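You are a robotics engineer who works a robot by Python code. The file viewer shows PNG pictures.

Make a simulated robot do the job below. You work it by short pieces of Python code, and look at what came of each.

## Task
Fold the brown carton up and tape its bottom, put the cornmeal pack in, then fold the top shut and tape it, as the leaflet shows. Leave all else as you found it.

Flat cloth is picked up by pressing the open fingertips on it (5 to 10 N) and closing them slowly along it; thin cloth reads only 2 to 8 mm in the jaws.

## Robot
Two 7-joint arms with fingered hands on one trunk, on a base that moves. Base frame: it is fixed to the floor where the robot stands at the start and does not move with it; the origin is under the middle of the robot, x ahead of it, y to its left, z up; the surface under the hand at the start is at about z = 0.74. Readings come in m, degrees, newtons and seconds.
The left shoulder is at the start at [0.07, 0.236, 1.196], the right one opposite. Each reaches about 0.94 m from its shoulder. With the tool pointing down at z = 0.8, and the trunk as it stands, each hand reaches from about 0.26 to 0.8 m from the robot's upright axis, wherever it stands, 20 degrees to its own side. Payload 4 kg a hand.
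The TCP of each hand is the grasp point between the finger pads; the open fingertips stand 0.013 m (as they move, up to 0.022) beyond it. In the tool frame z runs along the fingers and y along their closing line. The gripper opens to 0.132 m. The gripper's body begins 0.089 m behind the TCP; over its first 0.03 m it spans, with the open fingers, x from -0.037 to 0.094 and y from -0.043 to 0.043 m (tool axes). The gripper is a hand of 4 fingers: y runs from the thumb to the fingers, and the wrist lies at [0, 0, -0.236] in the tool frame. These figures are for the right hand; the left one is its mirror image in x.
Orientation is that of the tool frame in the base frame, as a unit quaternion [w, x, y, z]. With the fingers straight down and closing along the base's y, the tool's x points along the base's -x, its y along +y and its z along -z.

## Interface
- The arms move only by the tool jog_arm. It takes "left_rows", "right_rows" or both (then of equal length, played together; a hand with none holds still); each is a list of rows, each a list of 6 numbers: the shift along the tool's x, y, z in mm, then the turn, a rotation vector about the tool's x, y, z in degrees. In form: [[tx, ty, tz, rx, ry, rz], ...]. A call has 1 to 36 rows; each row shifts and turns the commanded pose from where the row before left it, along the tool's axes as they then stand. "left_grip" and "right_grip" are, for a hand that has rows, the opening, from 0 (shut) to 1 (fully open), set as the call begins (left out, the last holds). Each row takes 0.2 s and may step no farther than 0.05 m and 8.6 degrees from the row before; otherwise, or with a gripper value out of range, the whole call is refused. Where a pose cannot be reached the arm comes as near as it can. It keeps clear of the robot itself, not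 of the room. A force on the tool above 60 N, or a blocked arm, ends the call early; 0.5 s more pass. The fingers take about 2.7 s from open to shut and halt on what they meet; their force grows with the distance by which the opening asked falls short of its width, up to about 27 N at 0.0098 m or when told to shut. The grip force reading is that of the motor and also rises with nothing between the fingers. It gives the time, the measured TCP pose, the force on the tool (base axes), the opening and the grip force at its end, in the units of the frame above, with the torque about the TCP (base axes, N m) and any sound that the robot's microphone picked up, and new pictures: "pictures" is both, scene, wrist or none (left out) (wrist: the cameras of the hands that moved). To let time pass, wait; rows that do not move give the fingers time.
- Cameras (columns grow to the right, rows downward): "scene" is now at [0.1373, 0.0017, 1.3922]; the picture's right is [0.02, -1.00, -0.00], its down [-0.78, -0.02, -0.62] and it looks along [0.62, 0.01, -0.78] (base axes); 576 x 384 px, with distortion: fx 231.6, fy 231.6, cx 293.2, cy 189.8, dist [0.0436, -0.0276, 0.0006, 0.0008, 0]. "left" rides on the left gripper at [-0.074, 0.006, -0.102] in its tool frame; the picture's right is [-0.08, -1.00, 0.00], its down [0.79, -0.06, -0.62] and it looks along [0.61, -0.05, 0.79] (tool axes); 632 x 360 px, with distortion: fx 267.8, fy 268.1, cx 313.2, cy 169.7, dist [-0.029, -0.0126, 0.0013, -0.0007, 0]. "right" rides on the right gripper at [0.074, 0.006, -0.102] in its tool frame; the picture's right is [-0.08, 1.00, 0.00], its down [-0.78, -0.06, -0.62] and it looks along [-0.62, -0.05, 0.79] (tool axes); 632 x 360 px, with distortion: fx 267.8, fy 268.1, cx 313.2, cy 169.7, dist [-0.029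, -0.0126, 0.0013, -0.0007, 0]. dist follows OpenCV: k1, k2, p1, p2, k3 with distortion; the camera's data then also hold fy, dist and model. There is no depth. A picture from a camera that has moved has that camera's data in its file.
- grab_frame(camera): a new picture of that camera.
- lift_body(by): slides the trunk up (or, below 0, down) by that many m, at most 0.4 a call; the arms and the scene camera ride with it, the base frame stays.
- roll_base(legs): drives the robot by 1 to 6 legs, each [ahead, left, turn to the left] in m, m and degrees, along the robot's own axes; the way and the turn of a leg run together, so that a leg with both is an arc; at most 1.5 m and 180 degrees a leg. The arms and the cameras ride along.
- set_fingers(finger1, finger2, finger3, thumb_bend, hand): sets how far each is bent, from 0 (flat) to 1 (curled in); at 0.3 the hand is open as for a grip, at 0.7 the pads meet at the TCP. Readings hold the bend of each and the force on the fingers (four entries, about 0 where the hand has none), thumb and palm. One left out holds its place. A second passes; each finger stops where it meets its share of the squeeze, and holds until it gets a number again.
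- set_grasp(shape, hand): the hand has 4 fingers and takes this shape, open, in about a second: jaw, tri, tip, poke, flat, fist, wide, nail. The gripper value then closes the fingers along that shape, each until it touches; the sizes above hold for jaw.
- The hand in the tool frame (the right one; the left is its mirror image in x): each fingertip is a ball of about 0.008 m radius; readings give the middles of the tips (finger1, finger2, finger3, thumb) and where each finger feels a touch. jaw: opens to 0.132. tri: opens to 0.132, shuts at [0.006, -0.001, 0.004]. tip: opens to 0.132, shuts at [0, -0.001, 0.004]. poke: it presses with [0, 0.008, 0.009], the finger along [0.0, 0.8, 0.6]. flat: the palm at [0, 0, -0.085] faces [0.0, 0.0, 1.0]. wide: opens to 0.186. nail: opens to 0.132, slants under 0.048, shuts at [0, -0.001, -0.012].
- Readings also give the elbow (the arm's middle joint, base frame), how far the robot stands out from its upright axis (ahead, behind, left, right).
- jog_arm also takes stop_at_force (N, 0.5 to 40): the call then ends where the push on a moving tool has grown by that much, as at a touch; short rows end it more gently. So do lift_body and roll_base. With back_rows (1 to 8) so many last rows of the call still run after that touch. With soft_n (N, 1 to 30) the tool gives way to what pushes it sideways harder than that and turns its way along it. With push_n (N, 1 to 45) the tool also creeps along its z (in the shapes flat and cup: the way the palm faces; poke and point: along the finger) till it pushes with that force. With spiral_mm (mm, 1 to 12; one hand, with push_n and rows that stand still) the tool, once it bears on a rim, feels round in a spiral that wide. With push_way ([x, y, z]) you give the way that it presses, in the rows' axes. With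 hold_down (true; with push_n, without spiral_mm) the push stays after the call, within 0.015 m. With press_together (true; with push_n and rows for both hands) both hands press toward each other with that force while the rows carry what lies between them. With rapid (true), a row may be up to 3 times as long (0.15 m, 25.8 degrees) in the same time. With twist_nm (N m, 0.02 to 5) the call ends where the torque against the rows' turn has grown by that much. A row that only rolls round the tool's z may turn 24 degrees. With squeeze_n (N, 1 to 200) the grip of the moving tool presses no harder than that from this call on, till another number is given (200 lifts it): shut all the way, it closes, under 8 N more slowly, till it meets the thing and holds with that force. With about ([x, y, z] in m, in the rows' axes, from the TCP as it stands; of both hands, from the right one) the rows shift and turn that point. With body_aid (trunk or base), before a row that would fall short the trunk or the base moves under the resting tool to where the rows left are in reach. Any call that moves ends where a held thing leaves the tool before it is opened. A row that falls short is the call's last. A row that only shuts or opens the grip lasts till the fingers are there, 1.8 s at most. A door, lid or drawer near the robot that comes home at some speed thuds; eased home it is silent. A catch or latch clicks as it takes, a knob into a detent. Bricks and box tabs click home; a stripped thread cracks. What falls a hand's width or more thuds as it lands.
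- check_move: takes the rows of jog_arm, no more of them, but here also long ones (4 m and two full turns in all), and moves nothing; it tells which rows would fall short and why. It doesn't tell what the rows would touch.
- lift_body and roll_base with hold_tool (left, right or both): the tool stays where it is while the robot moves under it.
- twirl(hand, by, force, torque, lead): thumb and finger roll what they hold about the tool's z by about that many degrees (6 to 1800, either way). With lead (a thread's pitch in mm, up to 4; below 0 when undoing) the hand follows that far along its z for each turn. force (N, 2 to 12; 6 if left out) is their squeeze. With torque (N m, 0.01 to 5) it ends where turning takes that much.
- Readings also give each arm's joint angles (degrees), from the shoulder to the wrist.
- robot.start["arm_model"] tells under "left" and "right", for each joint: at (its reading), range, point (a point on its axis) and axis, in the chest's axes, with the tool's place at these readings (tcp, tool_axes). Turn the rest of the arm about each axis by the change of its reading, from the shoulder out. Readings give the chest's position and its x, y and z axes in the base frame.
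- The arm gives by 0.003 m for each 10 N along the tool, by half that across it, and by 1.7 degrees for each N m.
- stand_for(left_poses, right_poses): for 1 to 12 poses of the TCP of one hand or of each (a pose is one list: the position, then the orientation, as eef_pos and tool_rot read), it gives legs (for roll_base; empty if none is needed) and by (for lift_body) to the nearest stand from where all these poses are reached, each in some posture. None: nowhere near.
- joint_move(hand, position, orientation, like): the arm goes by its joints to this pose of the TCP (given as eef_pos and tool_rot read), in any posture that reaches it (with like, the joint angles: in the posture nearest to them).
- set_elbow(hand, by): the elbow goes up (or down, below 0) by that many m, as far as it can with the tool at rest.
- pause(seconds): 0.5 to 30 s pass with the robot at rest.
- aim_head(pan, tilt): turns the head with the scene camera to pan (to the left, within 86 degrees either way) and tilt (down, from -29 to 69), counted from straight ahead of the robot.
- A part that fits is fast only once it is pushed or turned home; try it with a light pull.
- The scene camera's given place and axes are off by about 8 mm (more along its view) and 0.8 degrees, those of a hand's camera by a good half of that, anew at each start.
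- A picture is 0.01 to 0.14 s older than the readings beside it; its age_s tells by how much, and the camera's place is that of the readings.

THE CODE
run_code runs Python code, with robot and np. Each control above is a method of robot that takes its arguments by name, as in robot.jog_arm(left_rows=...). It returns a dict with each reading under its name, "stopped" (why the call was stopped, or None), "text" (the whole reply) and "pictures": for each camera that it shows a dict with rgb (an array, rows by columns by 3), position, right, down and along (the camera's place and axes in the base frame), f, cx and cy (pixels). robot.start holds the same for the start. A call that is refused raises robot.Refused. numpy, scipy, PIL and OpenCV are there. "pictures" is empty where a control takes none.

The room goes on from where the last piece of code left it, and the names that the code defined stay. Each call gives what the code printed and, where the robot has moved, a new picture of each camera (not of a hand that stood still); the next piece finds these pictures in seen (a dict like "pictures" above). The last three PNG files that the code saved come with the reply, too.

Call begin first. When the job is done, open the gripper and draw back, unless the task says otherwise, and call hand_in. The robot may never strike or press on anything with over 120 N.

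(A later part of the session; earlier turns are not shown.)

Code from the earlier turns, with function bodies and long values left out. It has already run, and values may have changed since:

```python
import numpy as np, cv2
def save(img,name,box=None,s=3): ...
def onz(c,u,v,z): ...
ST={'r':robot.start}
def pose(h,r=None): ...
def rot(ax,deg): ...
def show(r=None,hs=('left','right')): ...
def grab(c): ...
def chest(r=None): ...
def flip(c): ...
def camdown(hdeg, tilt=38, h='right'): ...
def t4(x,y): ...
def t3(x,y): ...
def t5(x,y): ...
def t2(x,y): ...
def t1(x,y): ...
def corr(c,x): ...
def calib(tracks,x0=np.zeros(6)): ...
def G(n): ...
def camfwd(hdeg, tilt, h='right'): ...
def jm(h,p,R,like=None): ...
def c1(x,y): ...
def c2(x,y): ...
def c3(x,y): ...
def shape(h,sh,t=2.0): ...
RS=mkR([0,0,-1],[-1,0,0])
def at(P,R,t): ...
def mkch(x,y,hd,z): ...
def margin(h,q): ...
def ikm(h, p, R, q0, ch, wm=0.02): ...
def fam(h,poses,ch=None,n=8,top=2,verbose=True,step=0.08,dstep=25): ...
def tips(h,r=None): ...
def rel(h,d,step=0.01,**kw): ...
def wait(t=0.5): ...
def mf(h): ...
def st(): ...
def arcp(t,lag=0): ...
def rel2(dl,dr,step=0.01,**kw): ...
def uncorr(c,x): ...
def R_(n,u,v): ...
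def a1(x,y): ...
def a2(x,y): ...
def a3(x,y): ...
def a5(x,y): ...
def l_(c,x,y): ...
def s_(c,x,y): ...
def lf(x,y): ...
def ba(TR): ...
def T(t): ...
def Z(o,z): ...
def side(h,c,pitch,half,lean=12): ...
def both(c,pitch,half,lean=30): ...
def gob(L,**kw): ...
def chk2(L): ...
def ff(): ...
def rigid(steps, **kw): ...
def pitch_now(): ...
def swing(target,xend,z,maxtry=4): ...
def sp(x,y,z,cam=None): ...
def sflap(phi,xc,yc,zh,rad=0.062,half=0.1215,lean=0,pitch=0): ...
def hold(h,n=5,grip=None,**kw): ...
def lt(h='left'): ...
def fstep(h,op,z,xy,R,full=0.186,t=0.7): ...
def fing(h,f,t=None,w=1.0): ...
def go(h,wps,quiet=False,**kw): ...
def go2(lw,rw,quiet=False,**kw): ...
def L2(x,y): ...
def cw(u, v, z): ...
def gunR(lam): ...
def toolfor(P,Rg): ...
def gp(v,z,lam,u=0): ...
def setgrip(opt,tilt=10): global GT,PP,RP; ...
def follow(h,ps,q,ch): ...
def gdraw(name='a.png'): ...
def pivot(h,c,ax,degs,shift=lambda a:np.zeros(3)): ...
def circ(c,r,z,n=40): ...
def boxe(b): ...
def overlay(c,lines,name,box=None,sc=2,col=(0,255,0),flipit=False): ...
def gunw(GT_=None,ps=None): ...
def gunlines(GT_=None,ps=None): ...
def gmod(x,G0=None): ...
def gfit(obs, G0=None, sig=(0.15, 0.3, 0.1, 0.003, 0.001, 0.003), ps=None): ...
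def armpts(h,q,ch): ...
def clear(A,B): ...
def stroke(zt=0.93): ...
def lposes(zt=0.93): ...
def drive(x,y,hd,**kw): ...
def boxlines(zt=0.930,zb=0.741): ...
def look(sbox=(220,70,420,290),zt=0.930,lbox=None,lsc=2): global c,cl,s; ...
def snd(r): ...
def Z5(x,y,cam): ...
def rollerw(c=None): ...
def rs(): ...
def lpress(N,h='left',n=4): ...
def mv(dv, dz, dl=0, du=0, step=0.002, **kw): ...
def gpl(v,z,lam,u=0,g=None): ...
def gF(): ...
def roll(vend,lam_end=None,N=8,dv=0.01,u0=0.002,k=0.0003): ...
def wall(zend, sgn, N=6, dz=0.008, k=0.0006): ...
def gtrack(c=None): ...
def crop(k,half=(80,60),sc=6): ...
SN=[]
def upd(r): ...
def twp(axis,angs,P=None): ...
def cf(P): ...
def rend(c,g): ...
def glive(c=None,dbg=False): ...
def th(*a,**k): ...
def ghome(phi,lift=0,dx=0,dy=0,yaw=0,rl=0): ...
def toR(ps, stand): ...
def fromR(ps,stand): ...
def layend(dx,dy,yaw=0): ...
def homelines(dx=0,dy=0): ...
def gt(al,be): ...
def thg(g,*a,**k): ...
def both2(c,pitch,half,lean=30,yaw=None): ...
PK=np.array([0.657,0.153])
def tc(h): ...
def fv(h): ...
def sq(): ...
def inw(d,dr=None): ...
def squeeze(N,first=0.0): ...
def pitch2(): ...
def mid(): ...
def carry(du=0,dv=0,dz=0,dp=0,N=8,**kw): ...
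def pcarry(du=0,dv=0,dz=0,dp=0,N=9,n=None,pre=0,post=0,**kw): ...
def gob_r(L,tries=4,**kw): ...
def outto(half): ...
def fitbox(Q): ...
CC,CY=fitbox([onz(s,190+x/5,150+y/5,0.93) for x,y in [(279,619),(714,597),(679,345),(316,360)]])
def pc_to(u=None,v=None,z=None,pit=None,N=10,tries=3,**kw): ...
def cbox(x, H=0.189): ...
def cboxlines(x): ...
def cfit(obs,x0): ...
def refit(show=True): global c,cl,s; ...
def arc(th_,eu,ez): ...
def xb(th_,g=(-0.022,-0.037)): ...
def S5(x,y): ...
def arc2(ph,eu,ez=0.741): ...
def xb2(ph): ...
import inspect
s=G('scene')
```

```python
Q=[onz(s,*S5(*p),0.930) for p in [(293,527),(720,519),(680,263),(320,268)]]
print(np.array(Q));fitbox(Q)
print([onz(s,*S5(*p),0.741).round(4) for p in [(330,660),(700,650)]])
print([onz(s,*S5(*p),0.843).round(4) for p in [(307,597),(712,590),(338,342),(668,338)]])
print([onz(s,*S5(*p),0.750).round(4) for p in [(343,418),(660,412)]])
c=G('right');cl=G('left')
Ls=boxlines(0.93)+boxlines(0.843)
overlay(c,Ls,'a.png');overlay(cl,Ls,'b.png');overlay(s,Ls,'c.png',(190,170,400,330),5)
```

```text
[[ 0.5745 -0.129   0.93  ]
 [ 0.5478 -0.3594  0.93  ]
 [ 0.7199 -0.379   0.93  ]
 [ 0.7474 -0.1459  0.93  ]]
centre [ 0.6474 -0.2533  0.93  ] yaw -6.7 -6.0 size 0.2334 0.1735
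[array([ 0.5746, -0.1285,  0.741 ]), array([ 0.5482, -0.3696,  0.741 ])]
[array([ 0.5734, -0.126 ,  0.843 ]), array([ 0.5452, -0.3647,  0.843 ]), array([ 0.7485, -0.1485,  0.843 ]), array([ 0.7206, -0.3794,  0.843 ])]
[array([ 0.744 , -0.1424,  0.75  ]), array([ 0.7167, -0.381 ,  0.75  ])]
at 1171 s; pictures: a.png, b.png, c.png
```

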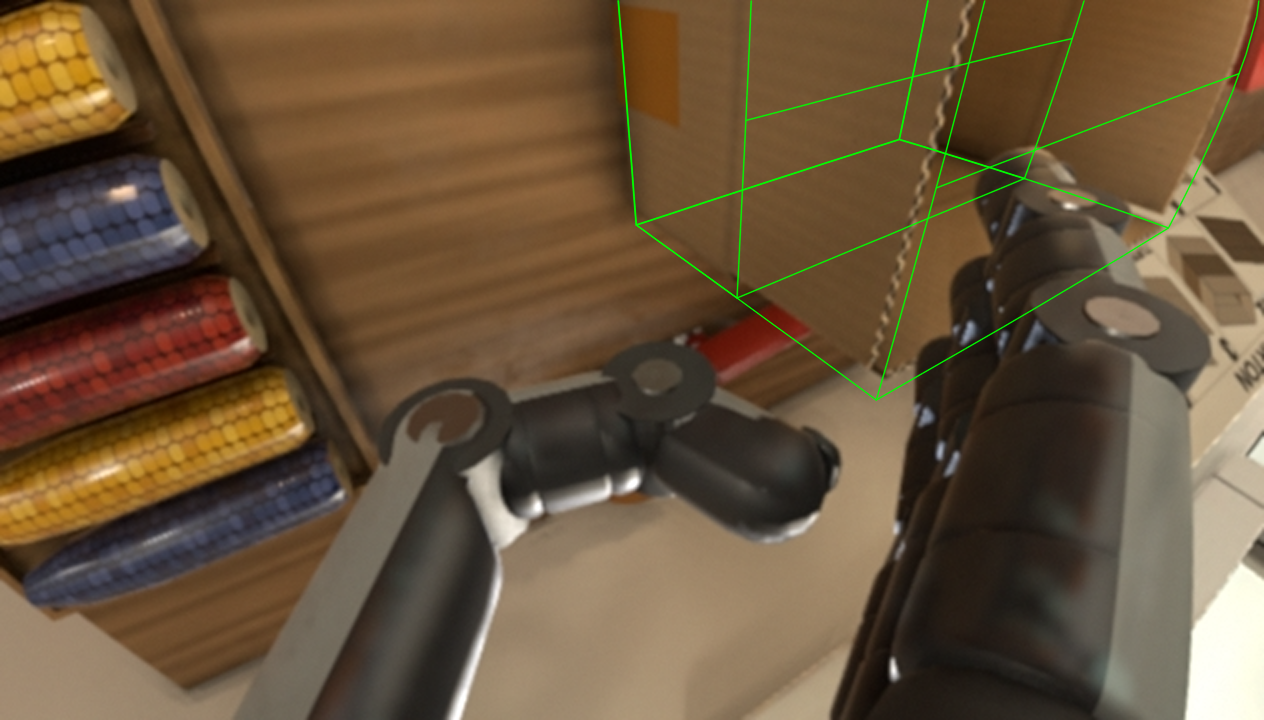

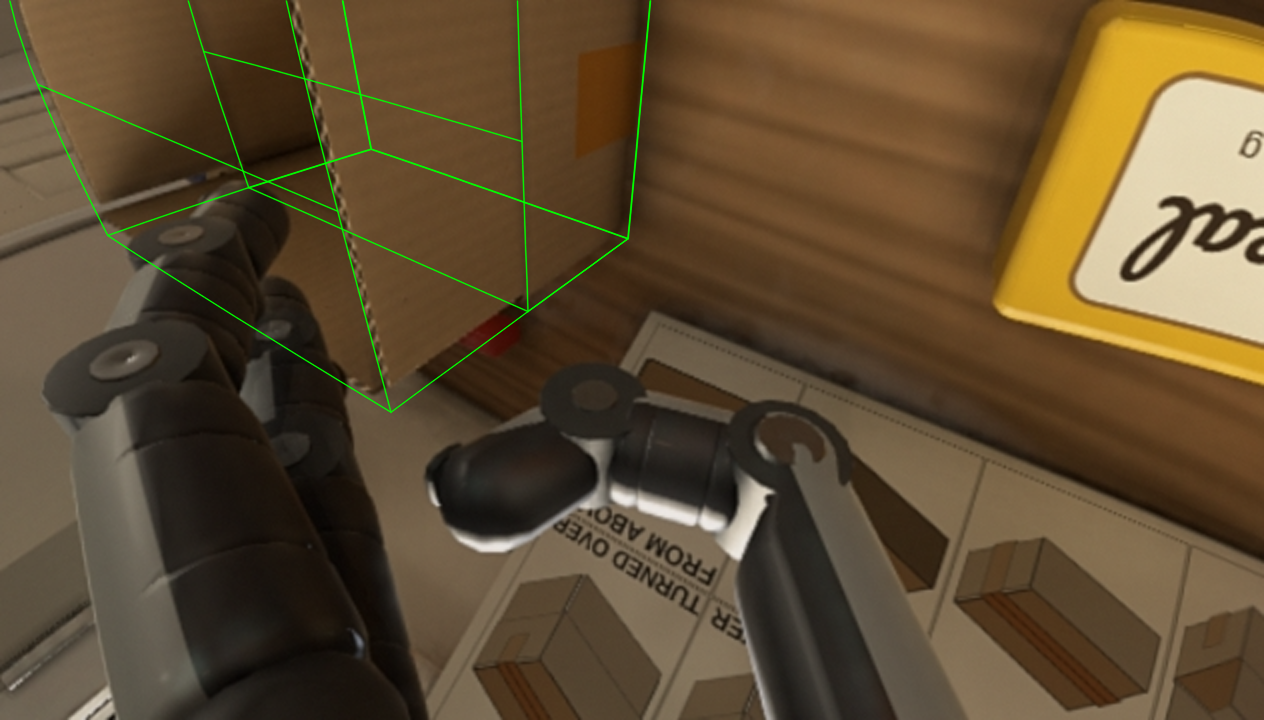

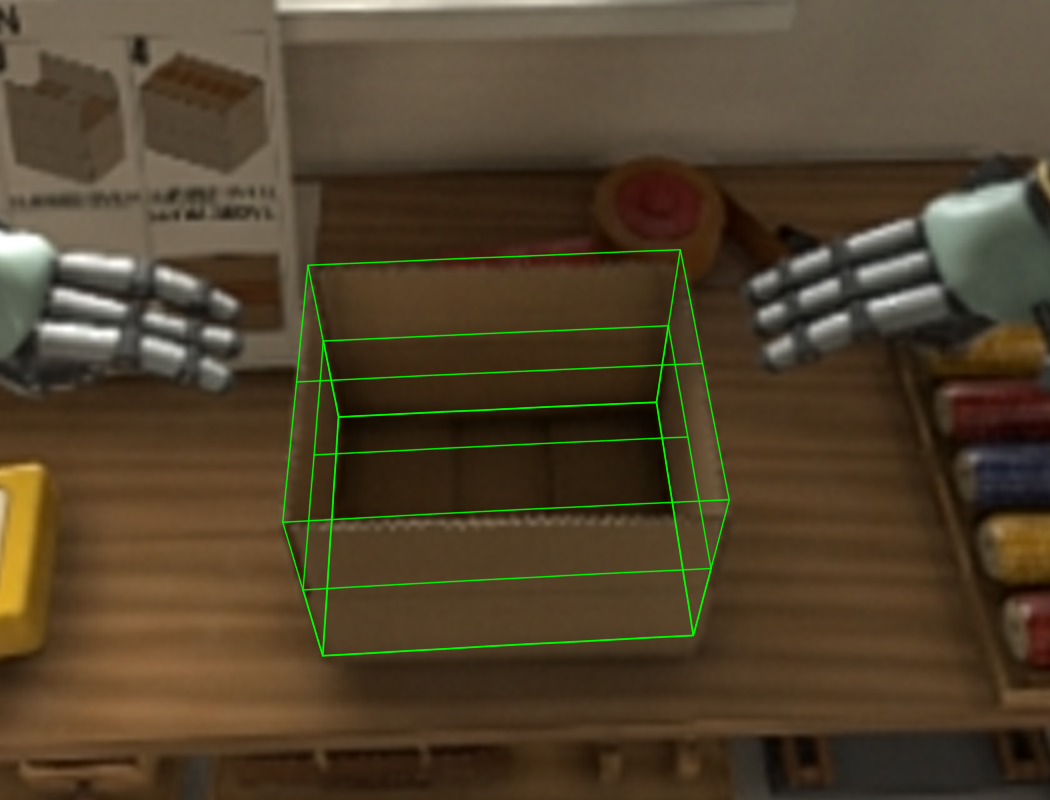

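```python
CC=np.array([0.649,-0.254]);CY=-6.4;nrm=rot('z',CY)@np.array([0,1.,0])
L,R_=both2(cw(0,0,0.97),0,0.155)
go('left',[(pose('left')[0]+[0,0.06,0.03],None)],quiet=True)
W=[both2(cw(0,0,0.95),0,0.145)[1],both2(cw(0,0,0.838),0,0.143)[1]]
go('right',W,step=0.015,quiet=True,stop_at_force=5);wait();print(tc('right'),fv('right'))
c=G('right');overlay(c,boxlines(0.93),'a.png')
```

```text
[-0.0017 -0.1458  0.8353] [-0.072   0.1932 -0.29  ]
at 1179 s; pictures: scene, right, left, a.png
```

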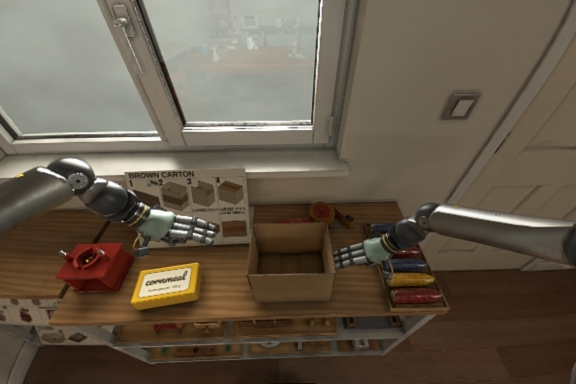

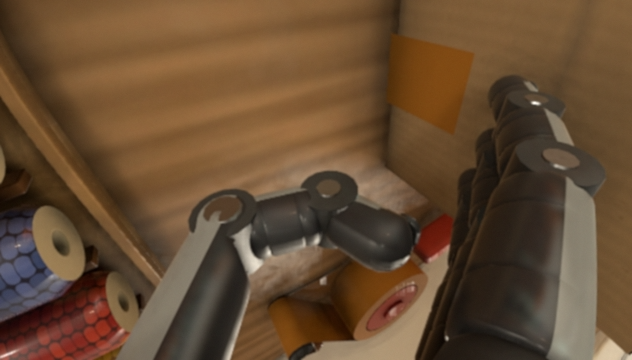

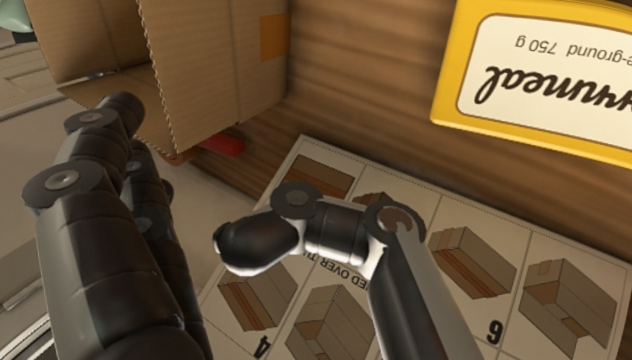

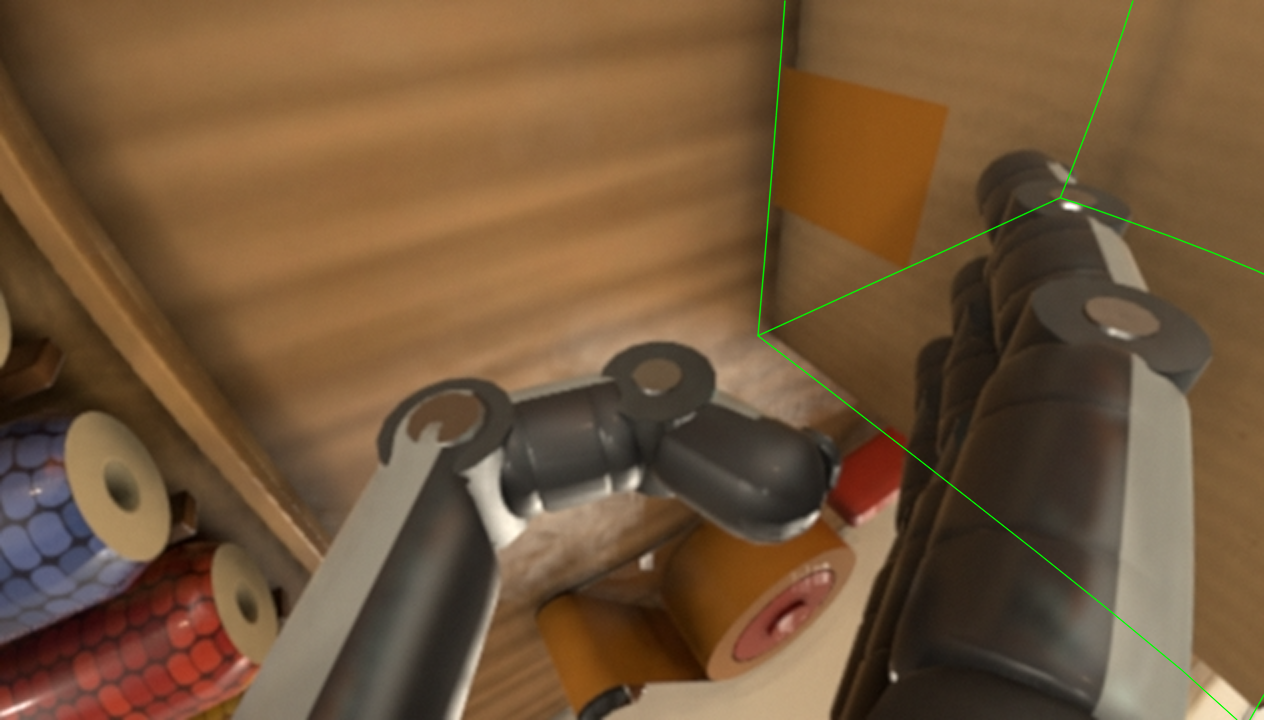

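```python
r=rel('right',0.05*nrm,step=0.004,quiet=True,stop_at_force=6);wait();print(tc('right'),fv('right'))
s=G('scene');overlay(s,boxlines(0.93),'c.png',(170,170,380,330),5)
```

```text
[-0.0003 -0.0954  0.8346] [ 0.3503 -0.2525  0.18  ]
at 1183 s; pictures: scene, right, c.png
```

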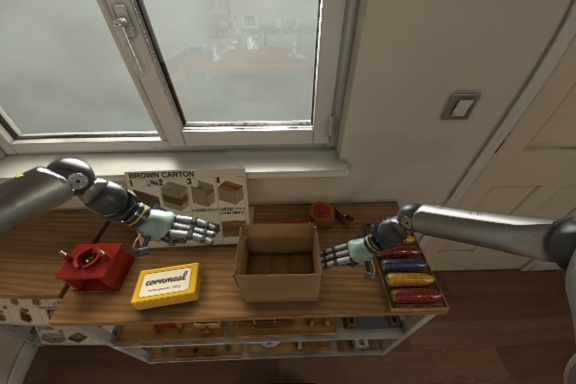

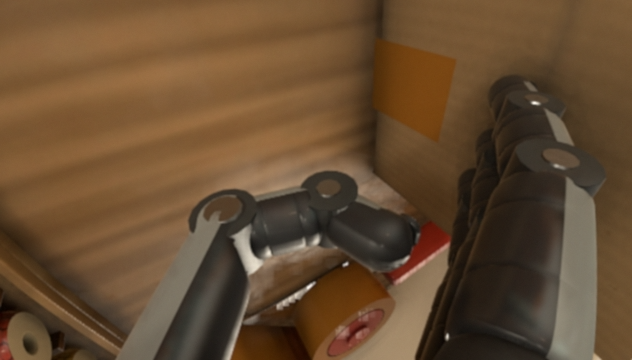

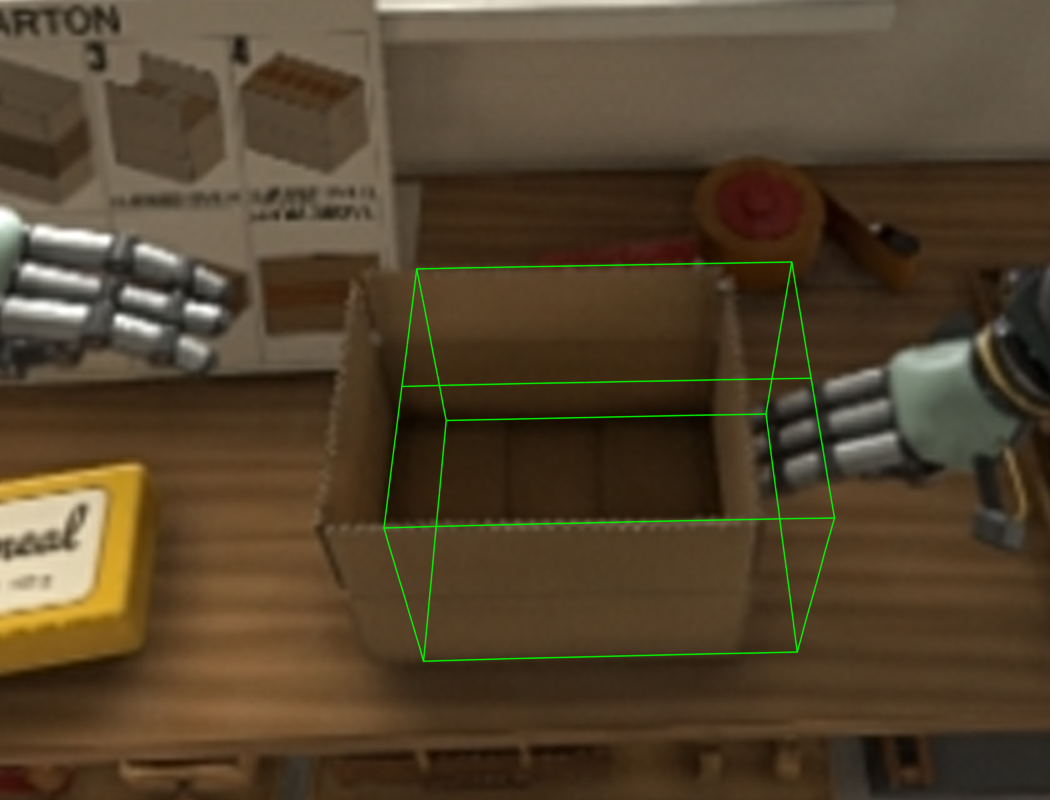

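```python
r=rel('right',0.038*nrm,step=0.004,quiet=True,stop_at_force=6);wait();print(tc('right'),fv('right'))
rel('right',-0.03*nrm,step=0.01,quiet=True)
rel('right',-0.03*nrm+[0,0,0.15],step=0.025,quiet=True);wait()
s=G('scene');save(s['rgb'],'c.png',(190-40,170,360,330),5)
```

```text
[-0.001  -0.0567  0.8337] [-0.2584 -0.029   0.51  ]
at 1189 s; pictures: scene, right, c.png
```

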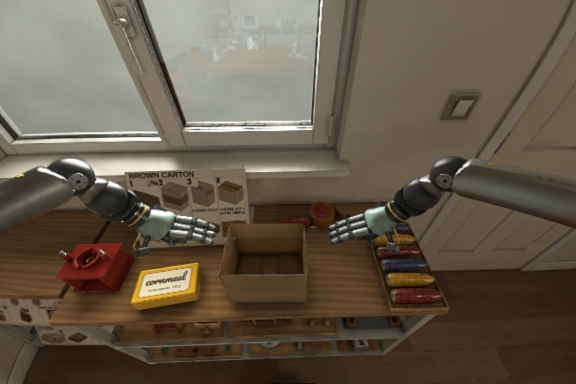

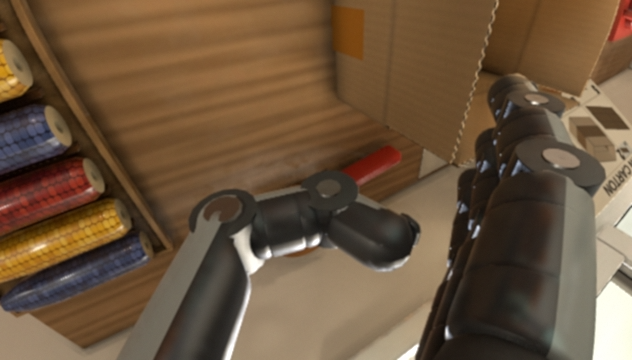

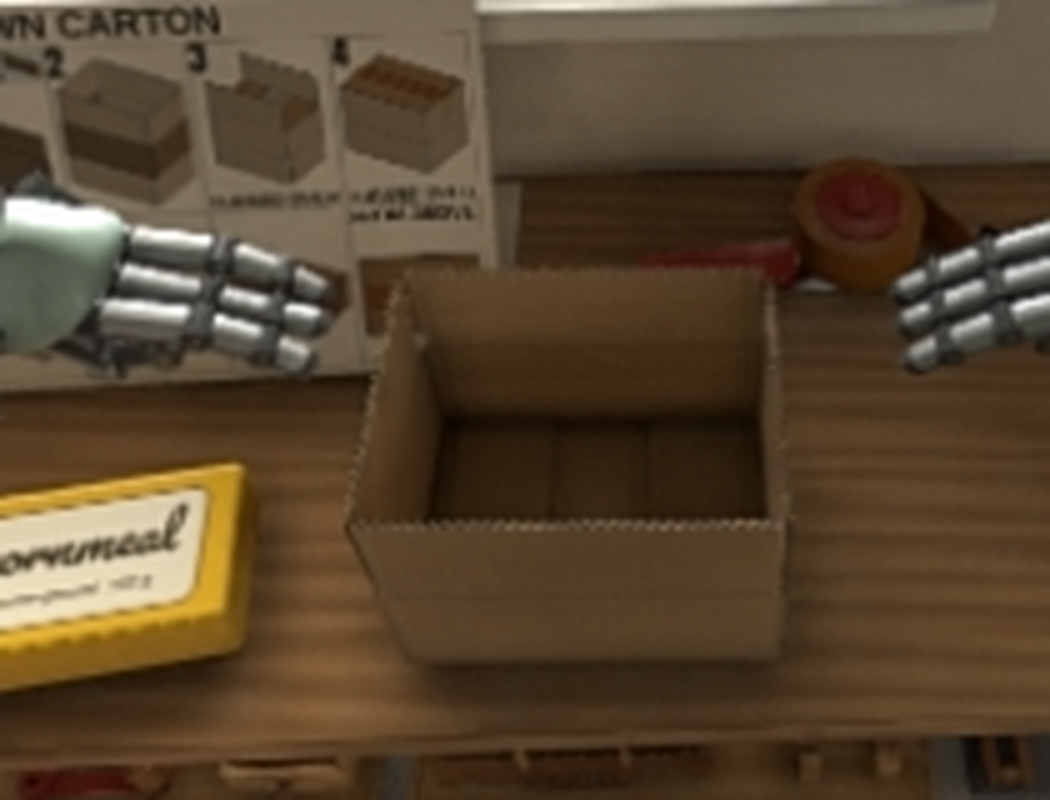

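```python
S5b=lambda x,y:(150+(x+0.5)/5-0.5,170+(y+0.5)/5-0.5)
Q=[onz(s,*S5b(*p),0.930) for p in [(352,525),(785,525),(765,268),(405,270)]]
CC,CY=fitbox(Q);print([onz(s,*S5b(*p),0.741).round(4) for p in [(412,662),(780,658)]])
CC=CC+[0.001,-0.001];nrm=rot('z',CY)@np.array([0,1.,0])
print([onz(s,*S5b(*p),0.791).round(4) for p in [(243,463),(228,625)]])
Rp=rot('z',1.3)@RS;Rc=rot('z',CY)@RS
poses=[(np.r_[PK,0.98],Rp),(np.r_[PK,0.775],Rp),(np.r_[PK,1.0],Rp),(cw(0,0,1.0),Rc),(cw(0,0,0.78),Rc)]
print(chest()[0]);o=fam('left',poses)
Rp2=rot('z',181.3)@RS;Rc2=rot('z',CY+180)@RS
o=fam('left',[(p,Rp2 if i<3 else Rc2) for i,(p,R) in enumerate(poses)])
for stand in [(0.16,-0.1,-7,1.32),(0.18,-0.15,-7,1.35),(0.18,-0.15,-7,1.40),(0.2,-0.1,-20,1.35)]:
    print(stand);o=fam('left',poses,mkch(*stand))
```

```text
centre [ 0.6573 -0.1775  0.93  ] yaw -7.6 -6.0 size 0.2347 0.1724
[array([ 0.5856, -0.0507,  0.741 ]), array([ 0.5551, -0.2894,  0.741 ])]
[array([0.7157, 0.0622, 0.791 ]), array([0.6046, 0.0541, 0.791 ])]
[ 0.1491 -0.1864  1.3207]
   m8 [ 113.   66. -125.  108.  -74.    4.  -41.] [  81.   13. -120.   80.  -57.   -4.  -22.] elb [0.44 0.32 1.37] [0.59 0.05 1.25]
   m1 [ 113.   66. -125.  108.  -74.    4.  139.] [  76.   15. -113.   79.  -62.   -8.  155.] elb [0.44 0.32 1.37] [0.58 0.06 1.23]
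(0.16, -0.1, -7, 1.32)
   m13 [ 113.   55. -126.  115.  -69.    5.  -25.] [  79.   -1. -120.   70.  -59.   -1.  -18.] elb [0.5  0.37 1.39] [0.59 0.05 1.24]
(0.18, -0.15, -7, 1.35)
   m11 [ 108.   64. -124.  115.  -71.   -0.  -33.] [  76.    7. -120.   77.  -57.   -7.  -19.] elb [0.48 0.35 1.39] [0.61 0.05 1.25]
(0.18, -0.15, -7, 1.4)
   m16 [  98.   63. -121.  112.  -66.   -5.  -35.] [  68.    5. -118.   67.  -55.   -9.  -26.] elb [0.49 0.35 1.41] [0.59 0.04 1.26]
(0.2, -0.1, -20, 1.35)
   m3 [ 105.   83. -119.  129.  -78.   -7.  -24.] [  76.   16. -119.   87.  -56.  -12.   -7.] elb [0.53 0.4  1.35] [0.68 0.05 1.25]
at 1189 s; pictures: none, as the robot has not moved
```

```python
CY=-7.2;nrm=rot('z',CY)@np.array([0,1.,0]);Rc=rot('z',CY)@RS
poses=[(np.r_[PK,0.93],Rp),(np.r_[PK,0.775],Rp),(np.r_[PK,0.99],Rp),(cw(0,0,0.99),Rc),(cw(0,0,0.78),Rc)]
for stand in [(0.146,-0.188,-7.7,1.40),(0.17,-0.13,-7.7,1.40),(0.17,-0.13,-7.7,1.43)]:
    print(stand);o=fam('left',poses,mkch(*stand))
r=upd(robot.lift_body(by=0.08));print(chest()[0]);st()
drive(0.17,-0.13,-7.7)
shape('left','jaw',1.0);st();print(tips('left'))
```

```text
(0.146, -0.188, -7.7, 1.4)
   m17 [  89.   63. -119.   99.  -61.   -4.  -47.] [  69.   10. -118.   66.  -53.   -7.  -31.] elb [0.47 0.31 1.38] [0.57 0.03 1.26]
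(0.17, -0.13, -7.7, 1.4)
   m18 [  89.   59. -119.  106.  -61.   -8.  -36.] [  68.    2. -118.   62.  -55.   -7.  -26.] elb [0.51 0.35 1.38] [0.58 0.04 1.26]
(0.17, -0.13, -7.7, 1.43)
   m20 [  84.   58. -118.  103.  -58.  -10.  -38.] [  63.    1. -116.   55.  -54.   -8.  -32.] elb [0.51 0.34 1.39] [0.57 0.03 1.26]
[ 0.151  -0.1853  1.4012]
L [ 0.6953 -0.0371  1.0774] [-0.4, 0.29, -0.04] | R [ 0.6573 -0.3729  1.0626] [-0.01, 0.4, -0.05] 
[0.1692, -0.131, -7.6] None
L [0.7199 0.0242 1.0696] [-0.07, -0.13, -0.31] | R [ 0.6828 -0.3152  1.0634] [0.0, -0.14, -0.15] 
[[0.6741 0.0275 1.0694]
 [0.6958 0.0263 1.0692]
 [0.7199 0.0242 1.0696]
 [0.7063 0.1556 0.9956]]
at 1196 s; pictures: scene, right, left
```

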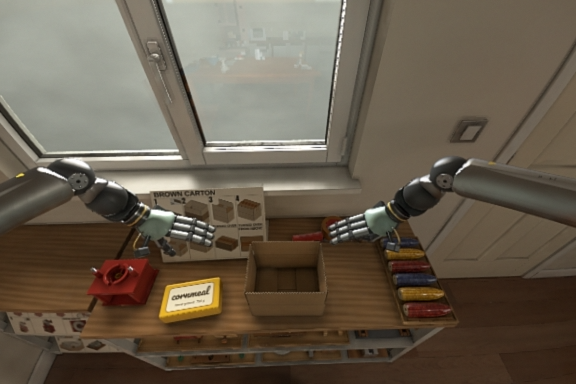

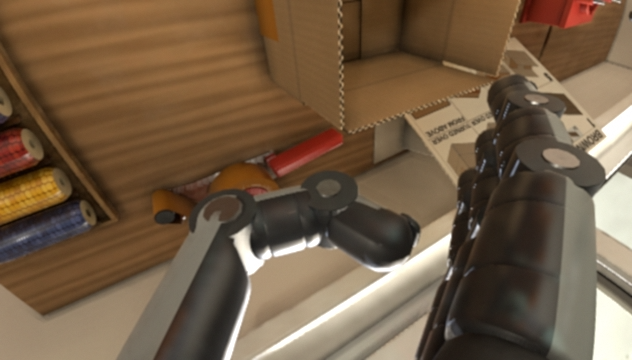

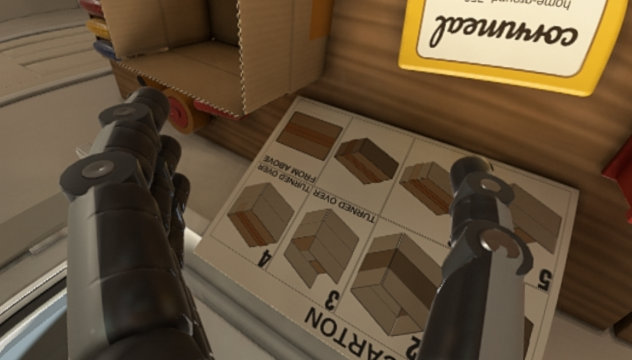

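```python
rel('right',[-0.1,-0.15,0.0],step=0.03,quiet=True)
go('left',[(np.array([0.66,0.03,1.02]),Rc),(cw(0,0.06,1.0),Rc)],quiet=True);wait();show()
cl=G('left');s=G('scene');Ls=boxlines(0.93)+boxlines(0.843)
overlay(cl,Ls,'a.png');print(ST['r']['left_joint angles'],ST['r']['left_elbow'])
```

```text
L [ 0.6651 -0.1167  1.0029] z [-0.  0. -1.] y [-0.99  0.12  0.  ] F [-0.2, 0.4, 0.0] w 0.1319 gf 0.0 ff [0.0, 0.1, 0.0, 0.0, 0.1, 0.0]
R [ 0.5545 -0.535   1.0219] z [ 0.06  0.5  -0.86] y [0.1  0.86 0.5 ] F [-0.7, -0.6, 0.3] w 0.0622 gf 0.0 ff [0.0, 0.0, 0.0, 0.0, 0.0, 0.0]
[92.2, 21.2, -108.9, 100.0, -71.9, -1.1, -11.1] [0.6136, 0.1464, 1.407]
at 1204 s; pictures: scene, right, left, a.png
```

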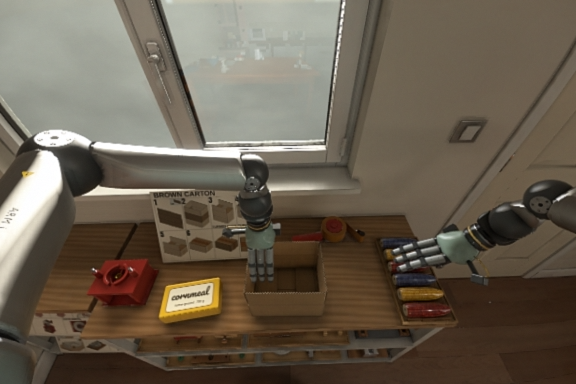

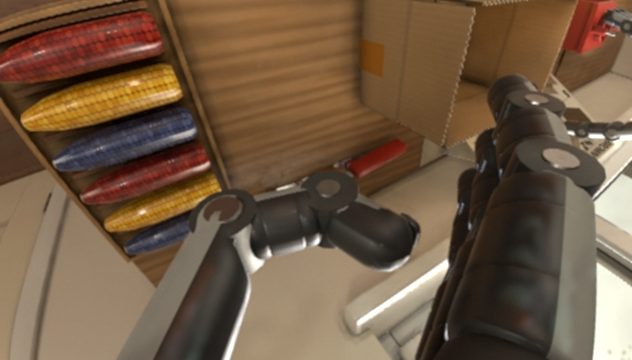

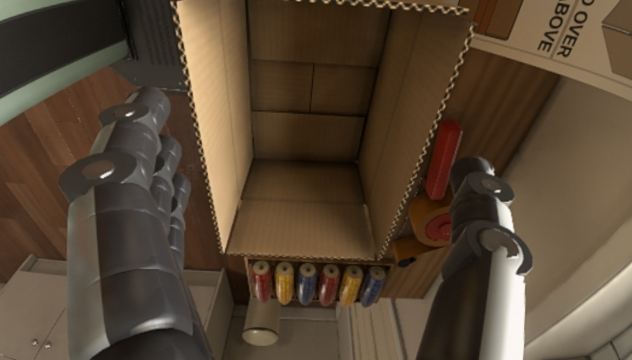

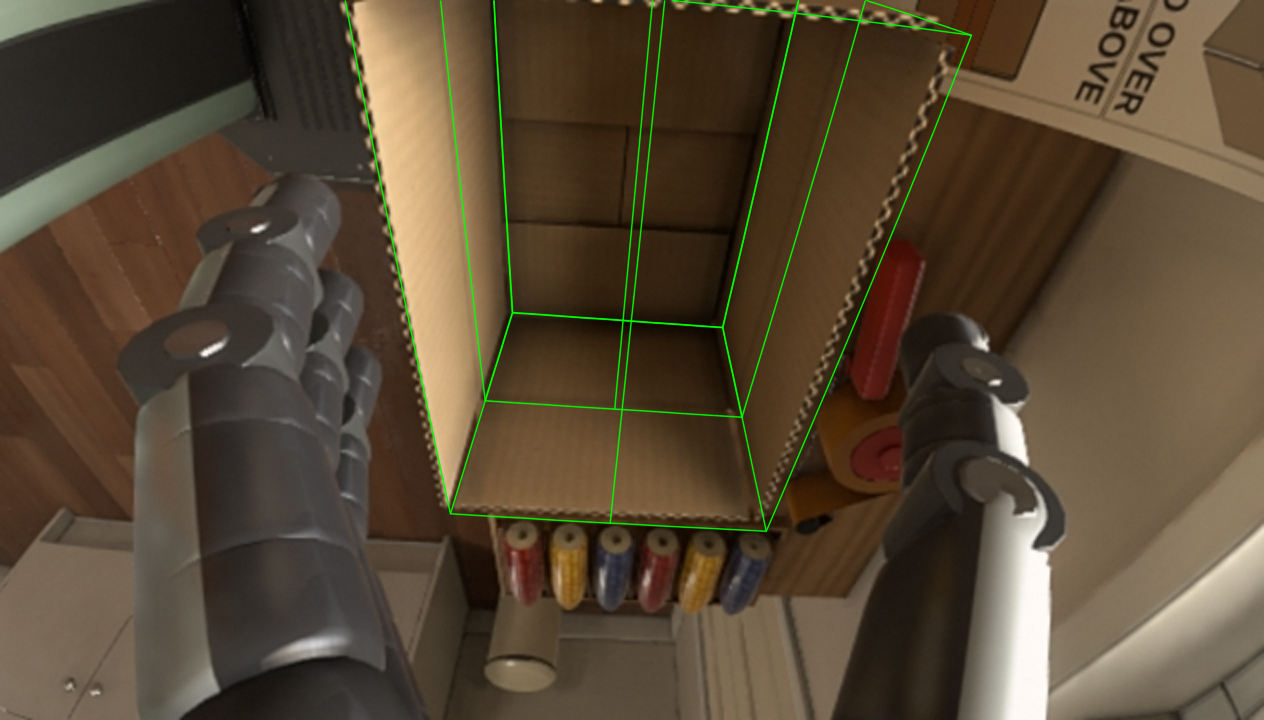

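```python
H2=lambda x,y:((x+0.5)/2-0.5,(y+0.5)/2-0.5)
for nme,pts,z in [('rim',[(348,5),(385,220),(445,505),(765,520),(860,280),(947,50),(520,511),(700,517),(700,4),(900,18)],0.929),('floor',[(505,318),(716,326),(627,128),(622,226),(503,120),(752,132),(507,221),(730,233)],0.747)]:
    print(nme,[cf(onz(cl,*H2(*p),z))[:2].round(4).tolist() for p in pts])
go('left',[(np.r_[PK+[0,0.0],0.99],Rp),(np.r_[PK+[0,0.05],0.90],Rp)],quiet=True);wait();show(hs=('left',))
def packlines(P,yaw,zt=0.791,h=0.05):
    Q=rot('z',yaw)[:2,:2];c_=[np.array(P)+Q@np.array([a*0.0525,b*0.0935]) for a,b in[(-1,-1),(1,-1),(1,1),(-1,1),(-1,-1)]]
    return [np.vstack([np.linspace(np.r_[c_[i],z],np.r_[c_[i+1],z],8) for i in range(4)]) for z in(zt,zt-h)]
cl=G('left');overlay(cl,packlines(PK,1.3),'a.png');s=G('scene');overlay(s,packlines(PK,1.3)+boxlines(),'c.png',(130,200,340,340),5)
```

```text
rim [[-0.0868, 0.115], [-0.0884, 0.0497], [-0.0892, -0.1165], [0.0847, -0.1138], [0.0831, 0.0402], [0.0823, 0.1178], [-0.049, -0.1179], [0.0487, -0.1141], [0.0099, 0.1221], [0.0657, 0.1242]]
floor [[-0.0917, -0.1244], [0.0801, -0.1175], [-0.0049, 0.0335], [-0.003, -0.0352], [-0.0839, 0.0321], [0.0753, 0.0379], [-0.0852, -0.0382], [0.0751, -0.034]]
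L [0.6587 0.2044 0.896 ] z [-0. -0. -1.] y [-1.   -0.02  0.  ] F [-0.2, -0.2, 0.6] w 0.1319 gf 0.1 ff [0.0, 0.1, 0.0, 0.1, 0.0, 0.1]
at 1208 s; pictures: scene, left, a.png, c.png
```

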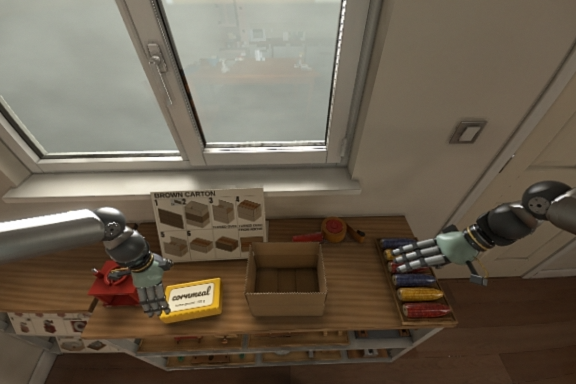

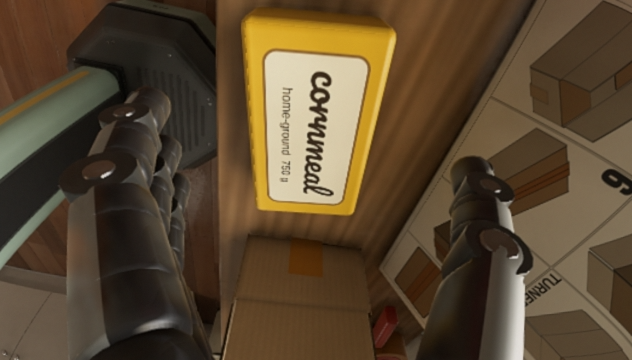

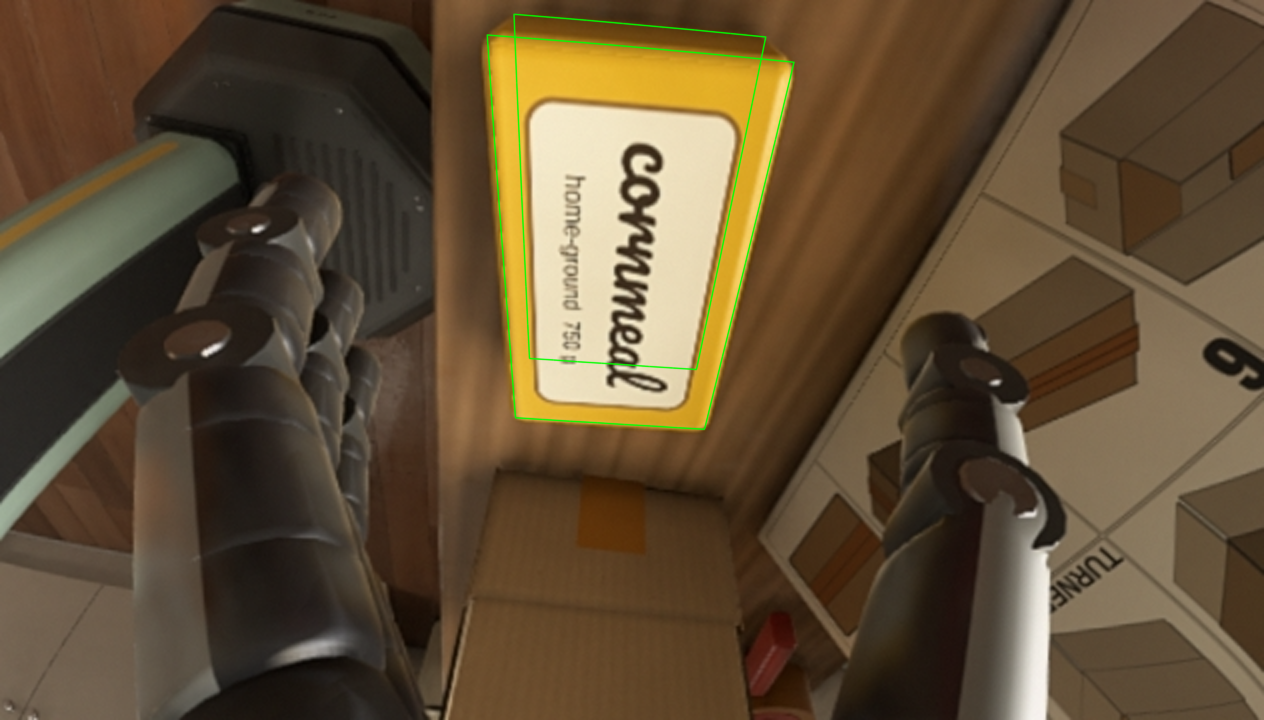

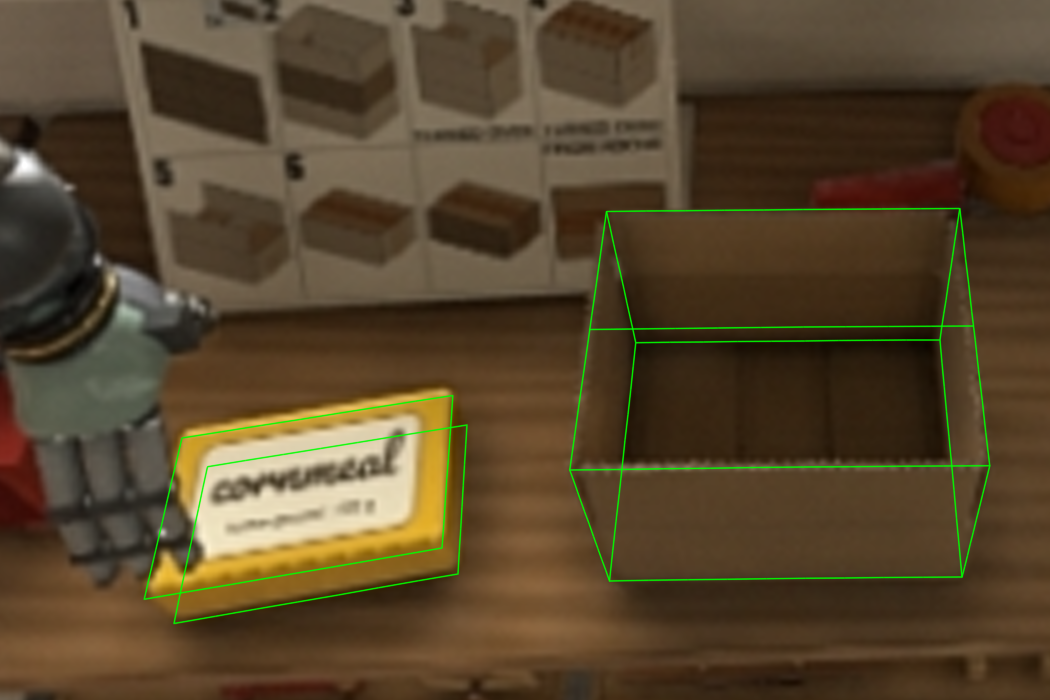

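```python
CC=cw(-0.003,0.001,0)[:2];CY=-6.4;nrm=rot('z',CY)@np.array([0,1.,0]);Rc=rot('z',CY)@RS
go('left',[(np.r_[PK+[-0.001,0],0.83],Rp)],quiet=True,step=0.02)
go('left',[(np.r_[PK+[-0.001,0],0.773],Rp)],step=0.005,stop_at_force=4);lt()
cl=G('left');overlay(cl,packlines(PK,1.3),'a.png')
```

```text
STOPPED: stopped in row 7 (left hand): the force on the tool changed by as much as was asked; the commanded pose now lies on the row's line, as far along as the tool got
L [0.6547 0.1529 0.8062] z [ 0.01  0.   -1.  ] y [-1.   -0.02 -0.01] F [-0.2, 0.3, 1.6] w 0.1319 gf 0.2 ff [0.0, 0.0, 0.0, 0.0, 1.6, 0.0]
[[0.581, 0.1525, 0.8008], [0.7304, 0.1546, 0.804]] w 0.1313 ff [0.1, 0.0, 0.0, 0.1, 1.2, 0.0] F [0.15, -0.49, 1.25] tcp [0.6548 0.153  0.8062]
at 1212 s; pictures: scene, left, a.png
```

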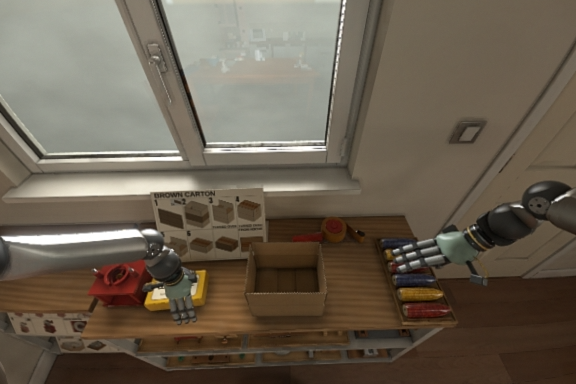

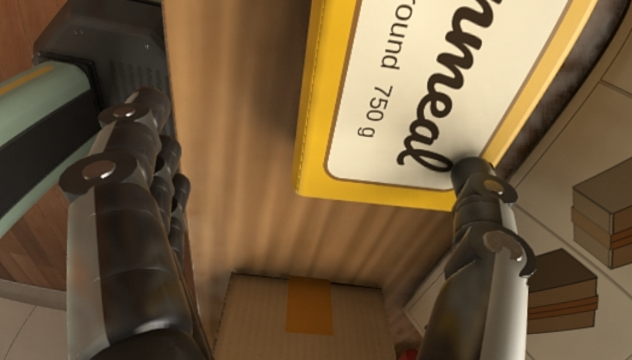

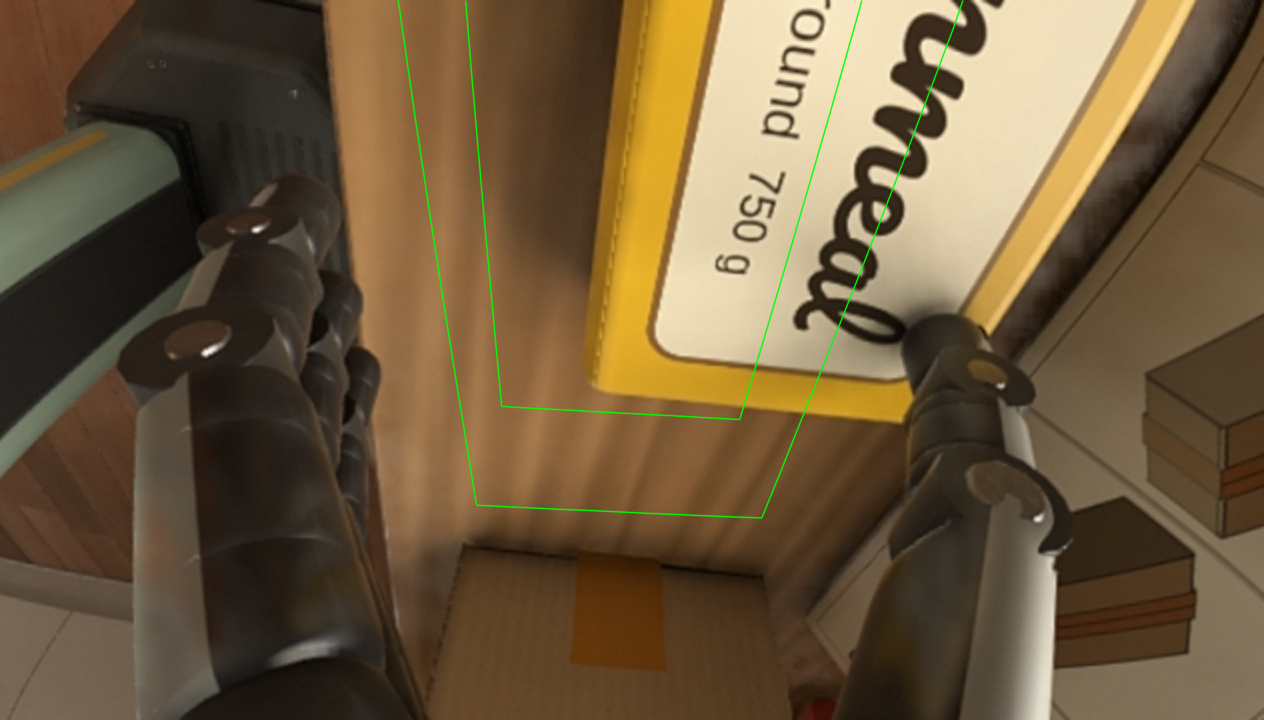

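```python
go('left',[(np.r_[PK+[-0.001,0],0.86],Rp),(np.r_[PK+[0.0,0.09],0.92],Rp)],quiet=True,step=0.02);wait(1.0)
cl=G('left');overlay(cl,packlines(PK,1.3),'a.png');s=G('scene');overlay(s,packlines(PK,1.3)+boxlines(),'c.png',(130,200,340,340),5);print(SN[-3:])
```

```text
[(845.9, 'heard: snap')]
at 1216 s; pictures: scene, left, a.png, c.png
```

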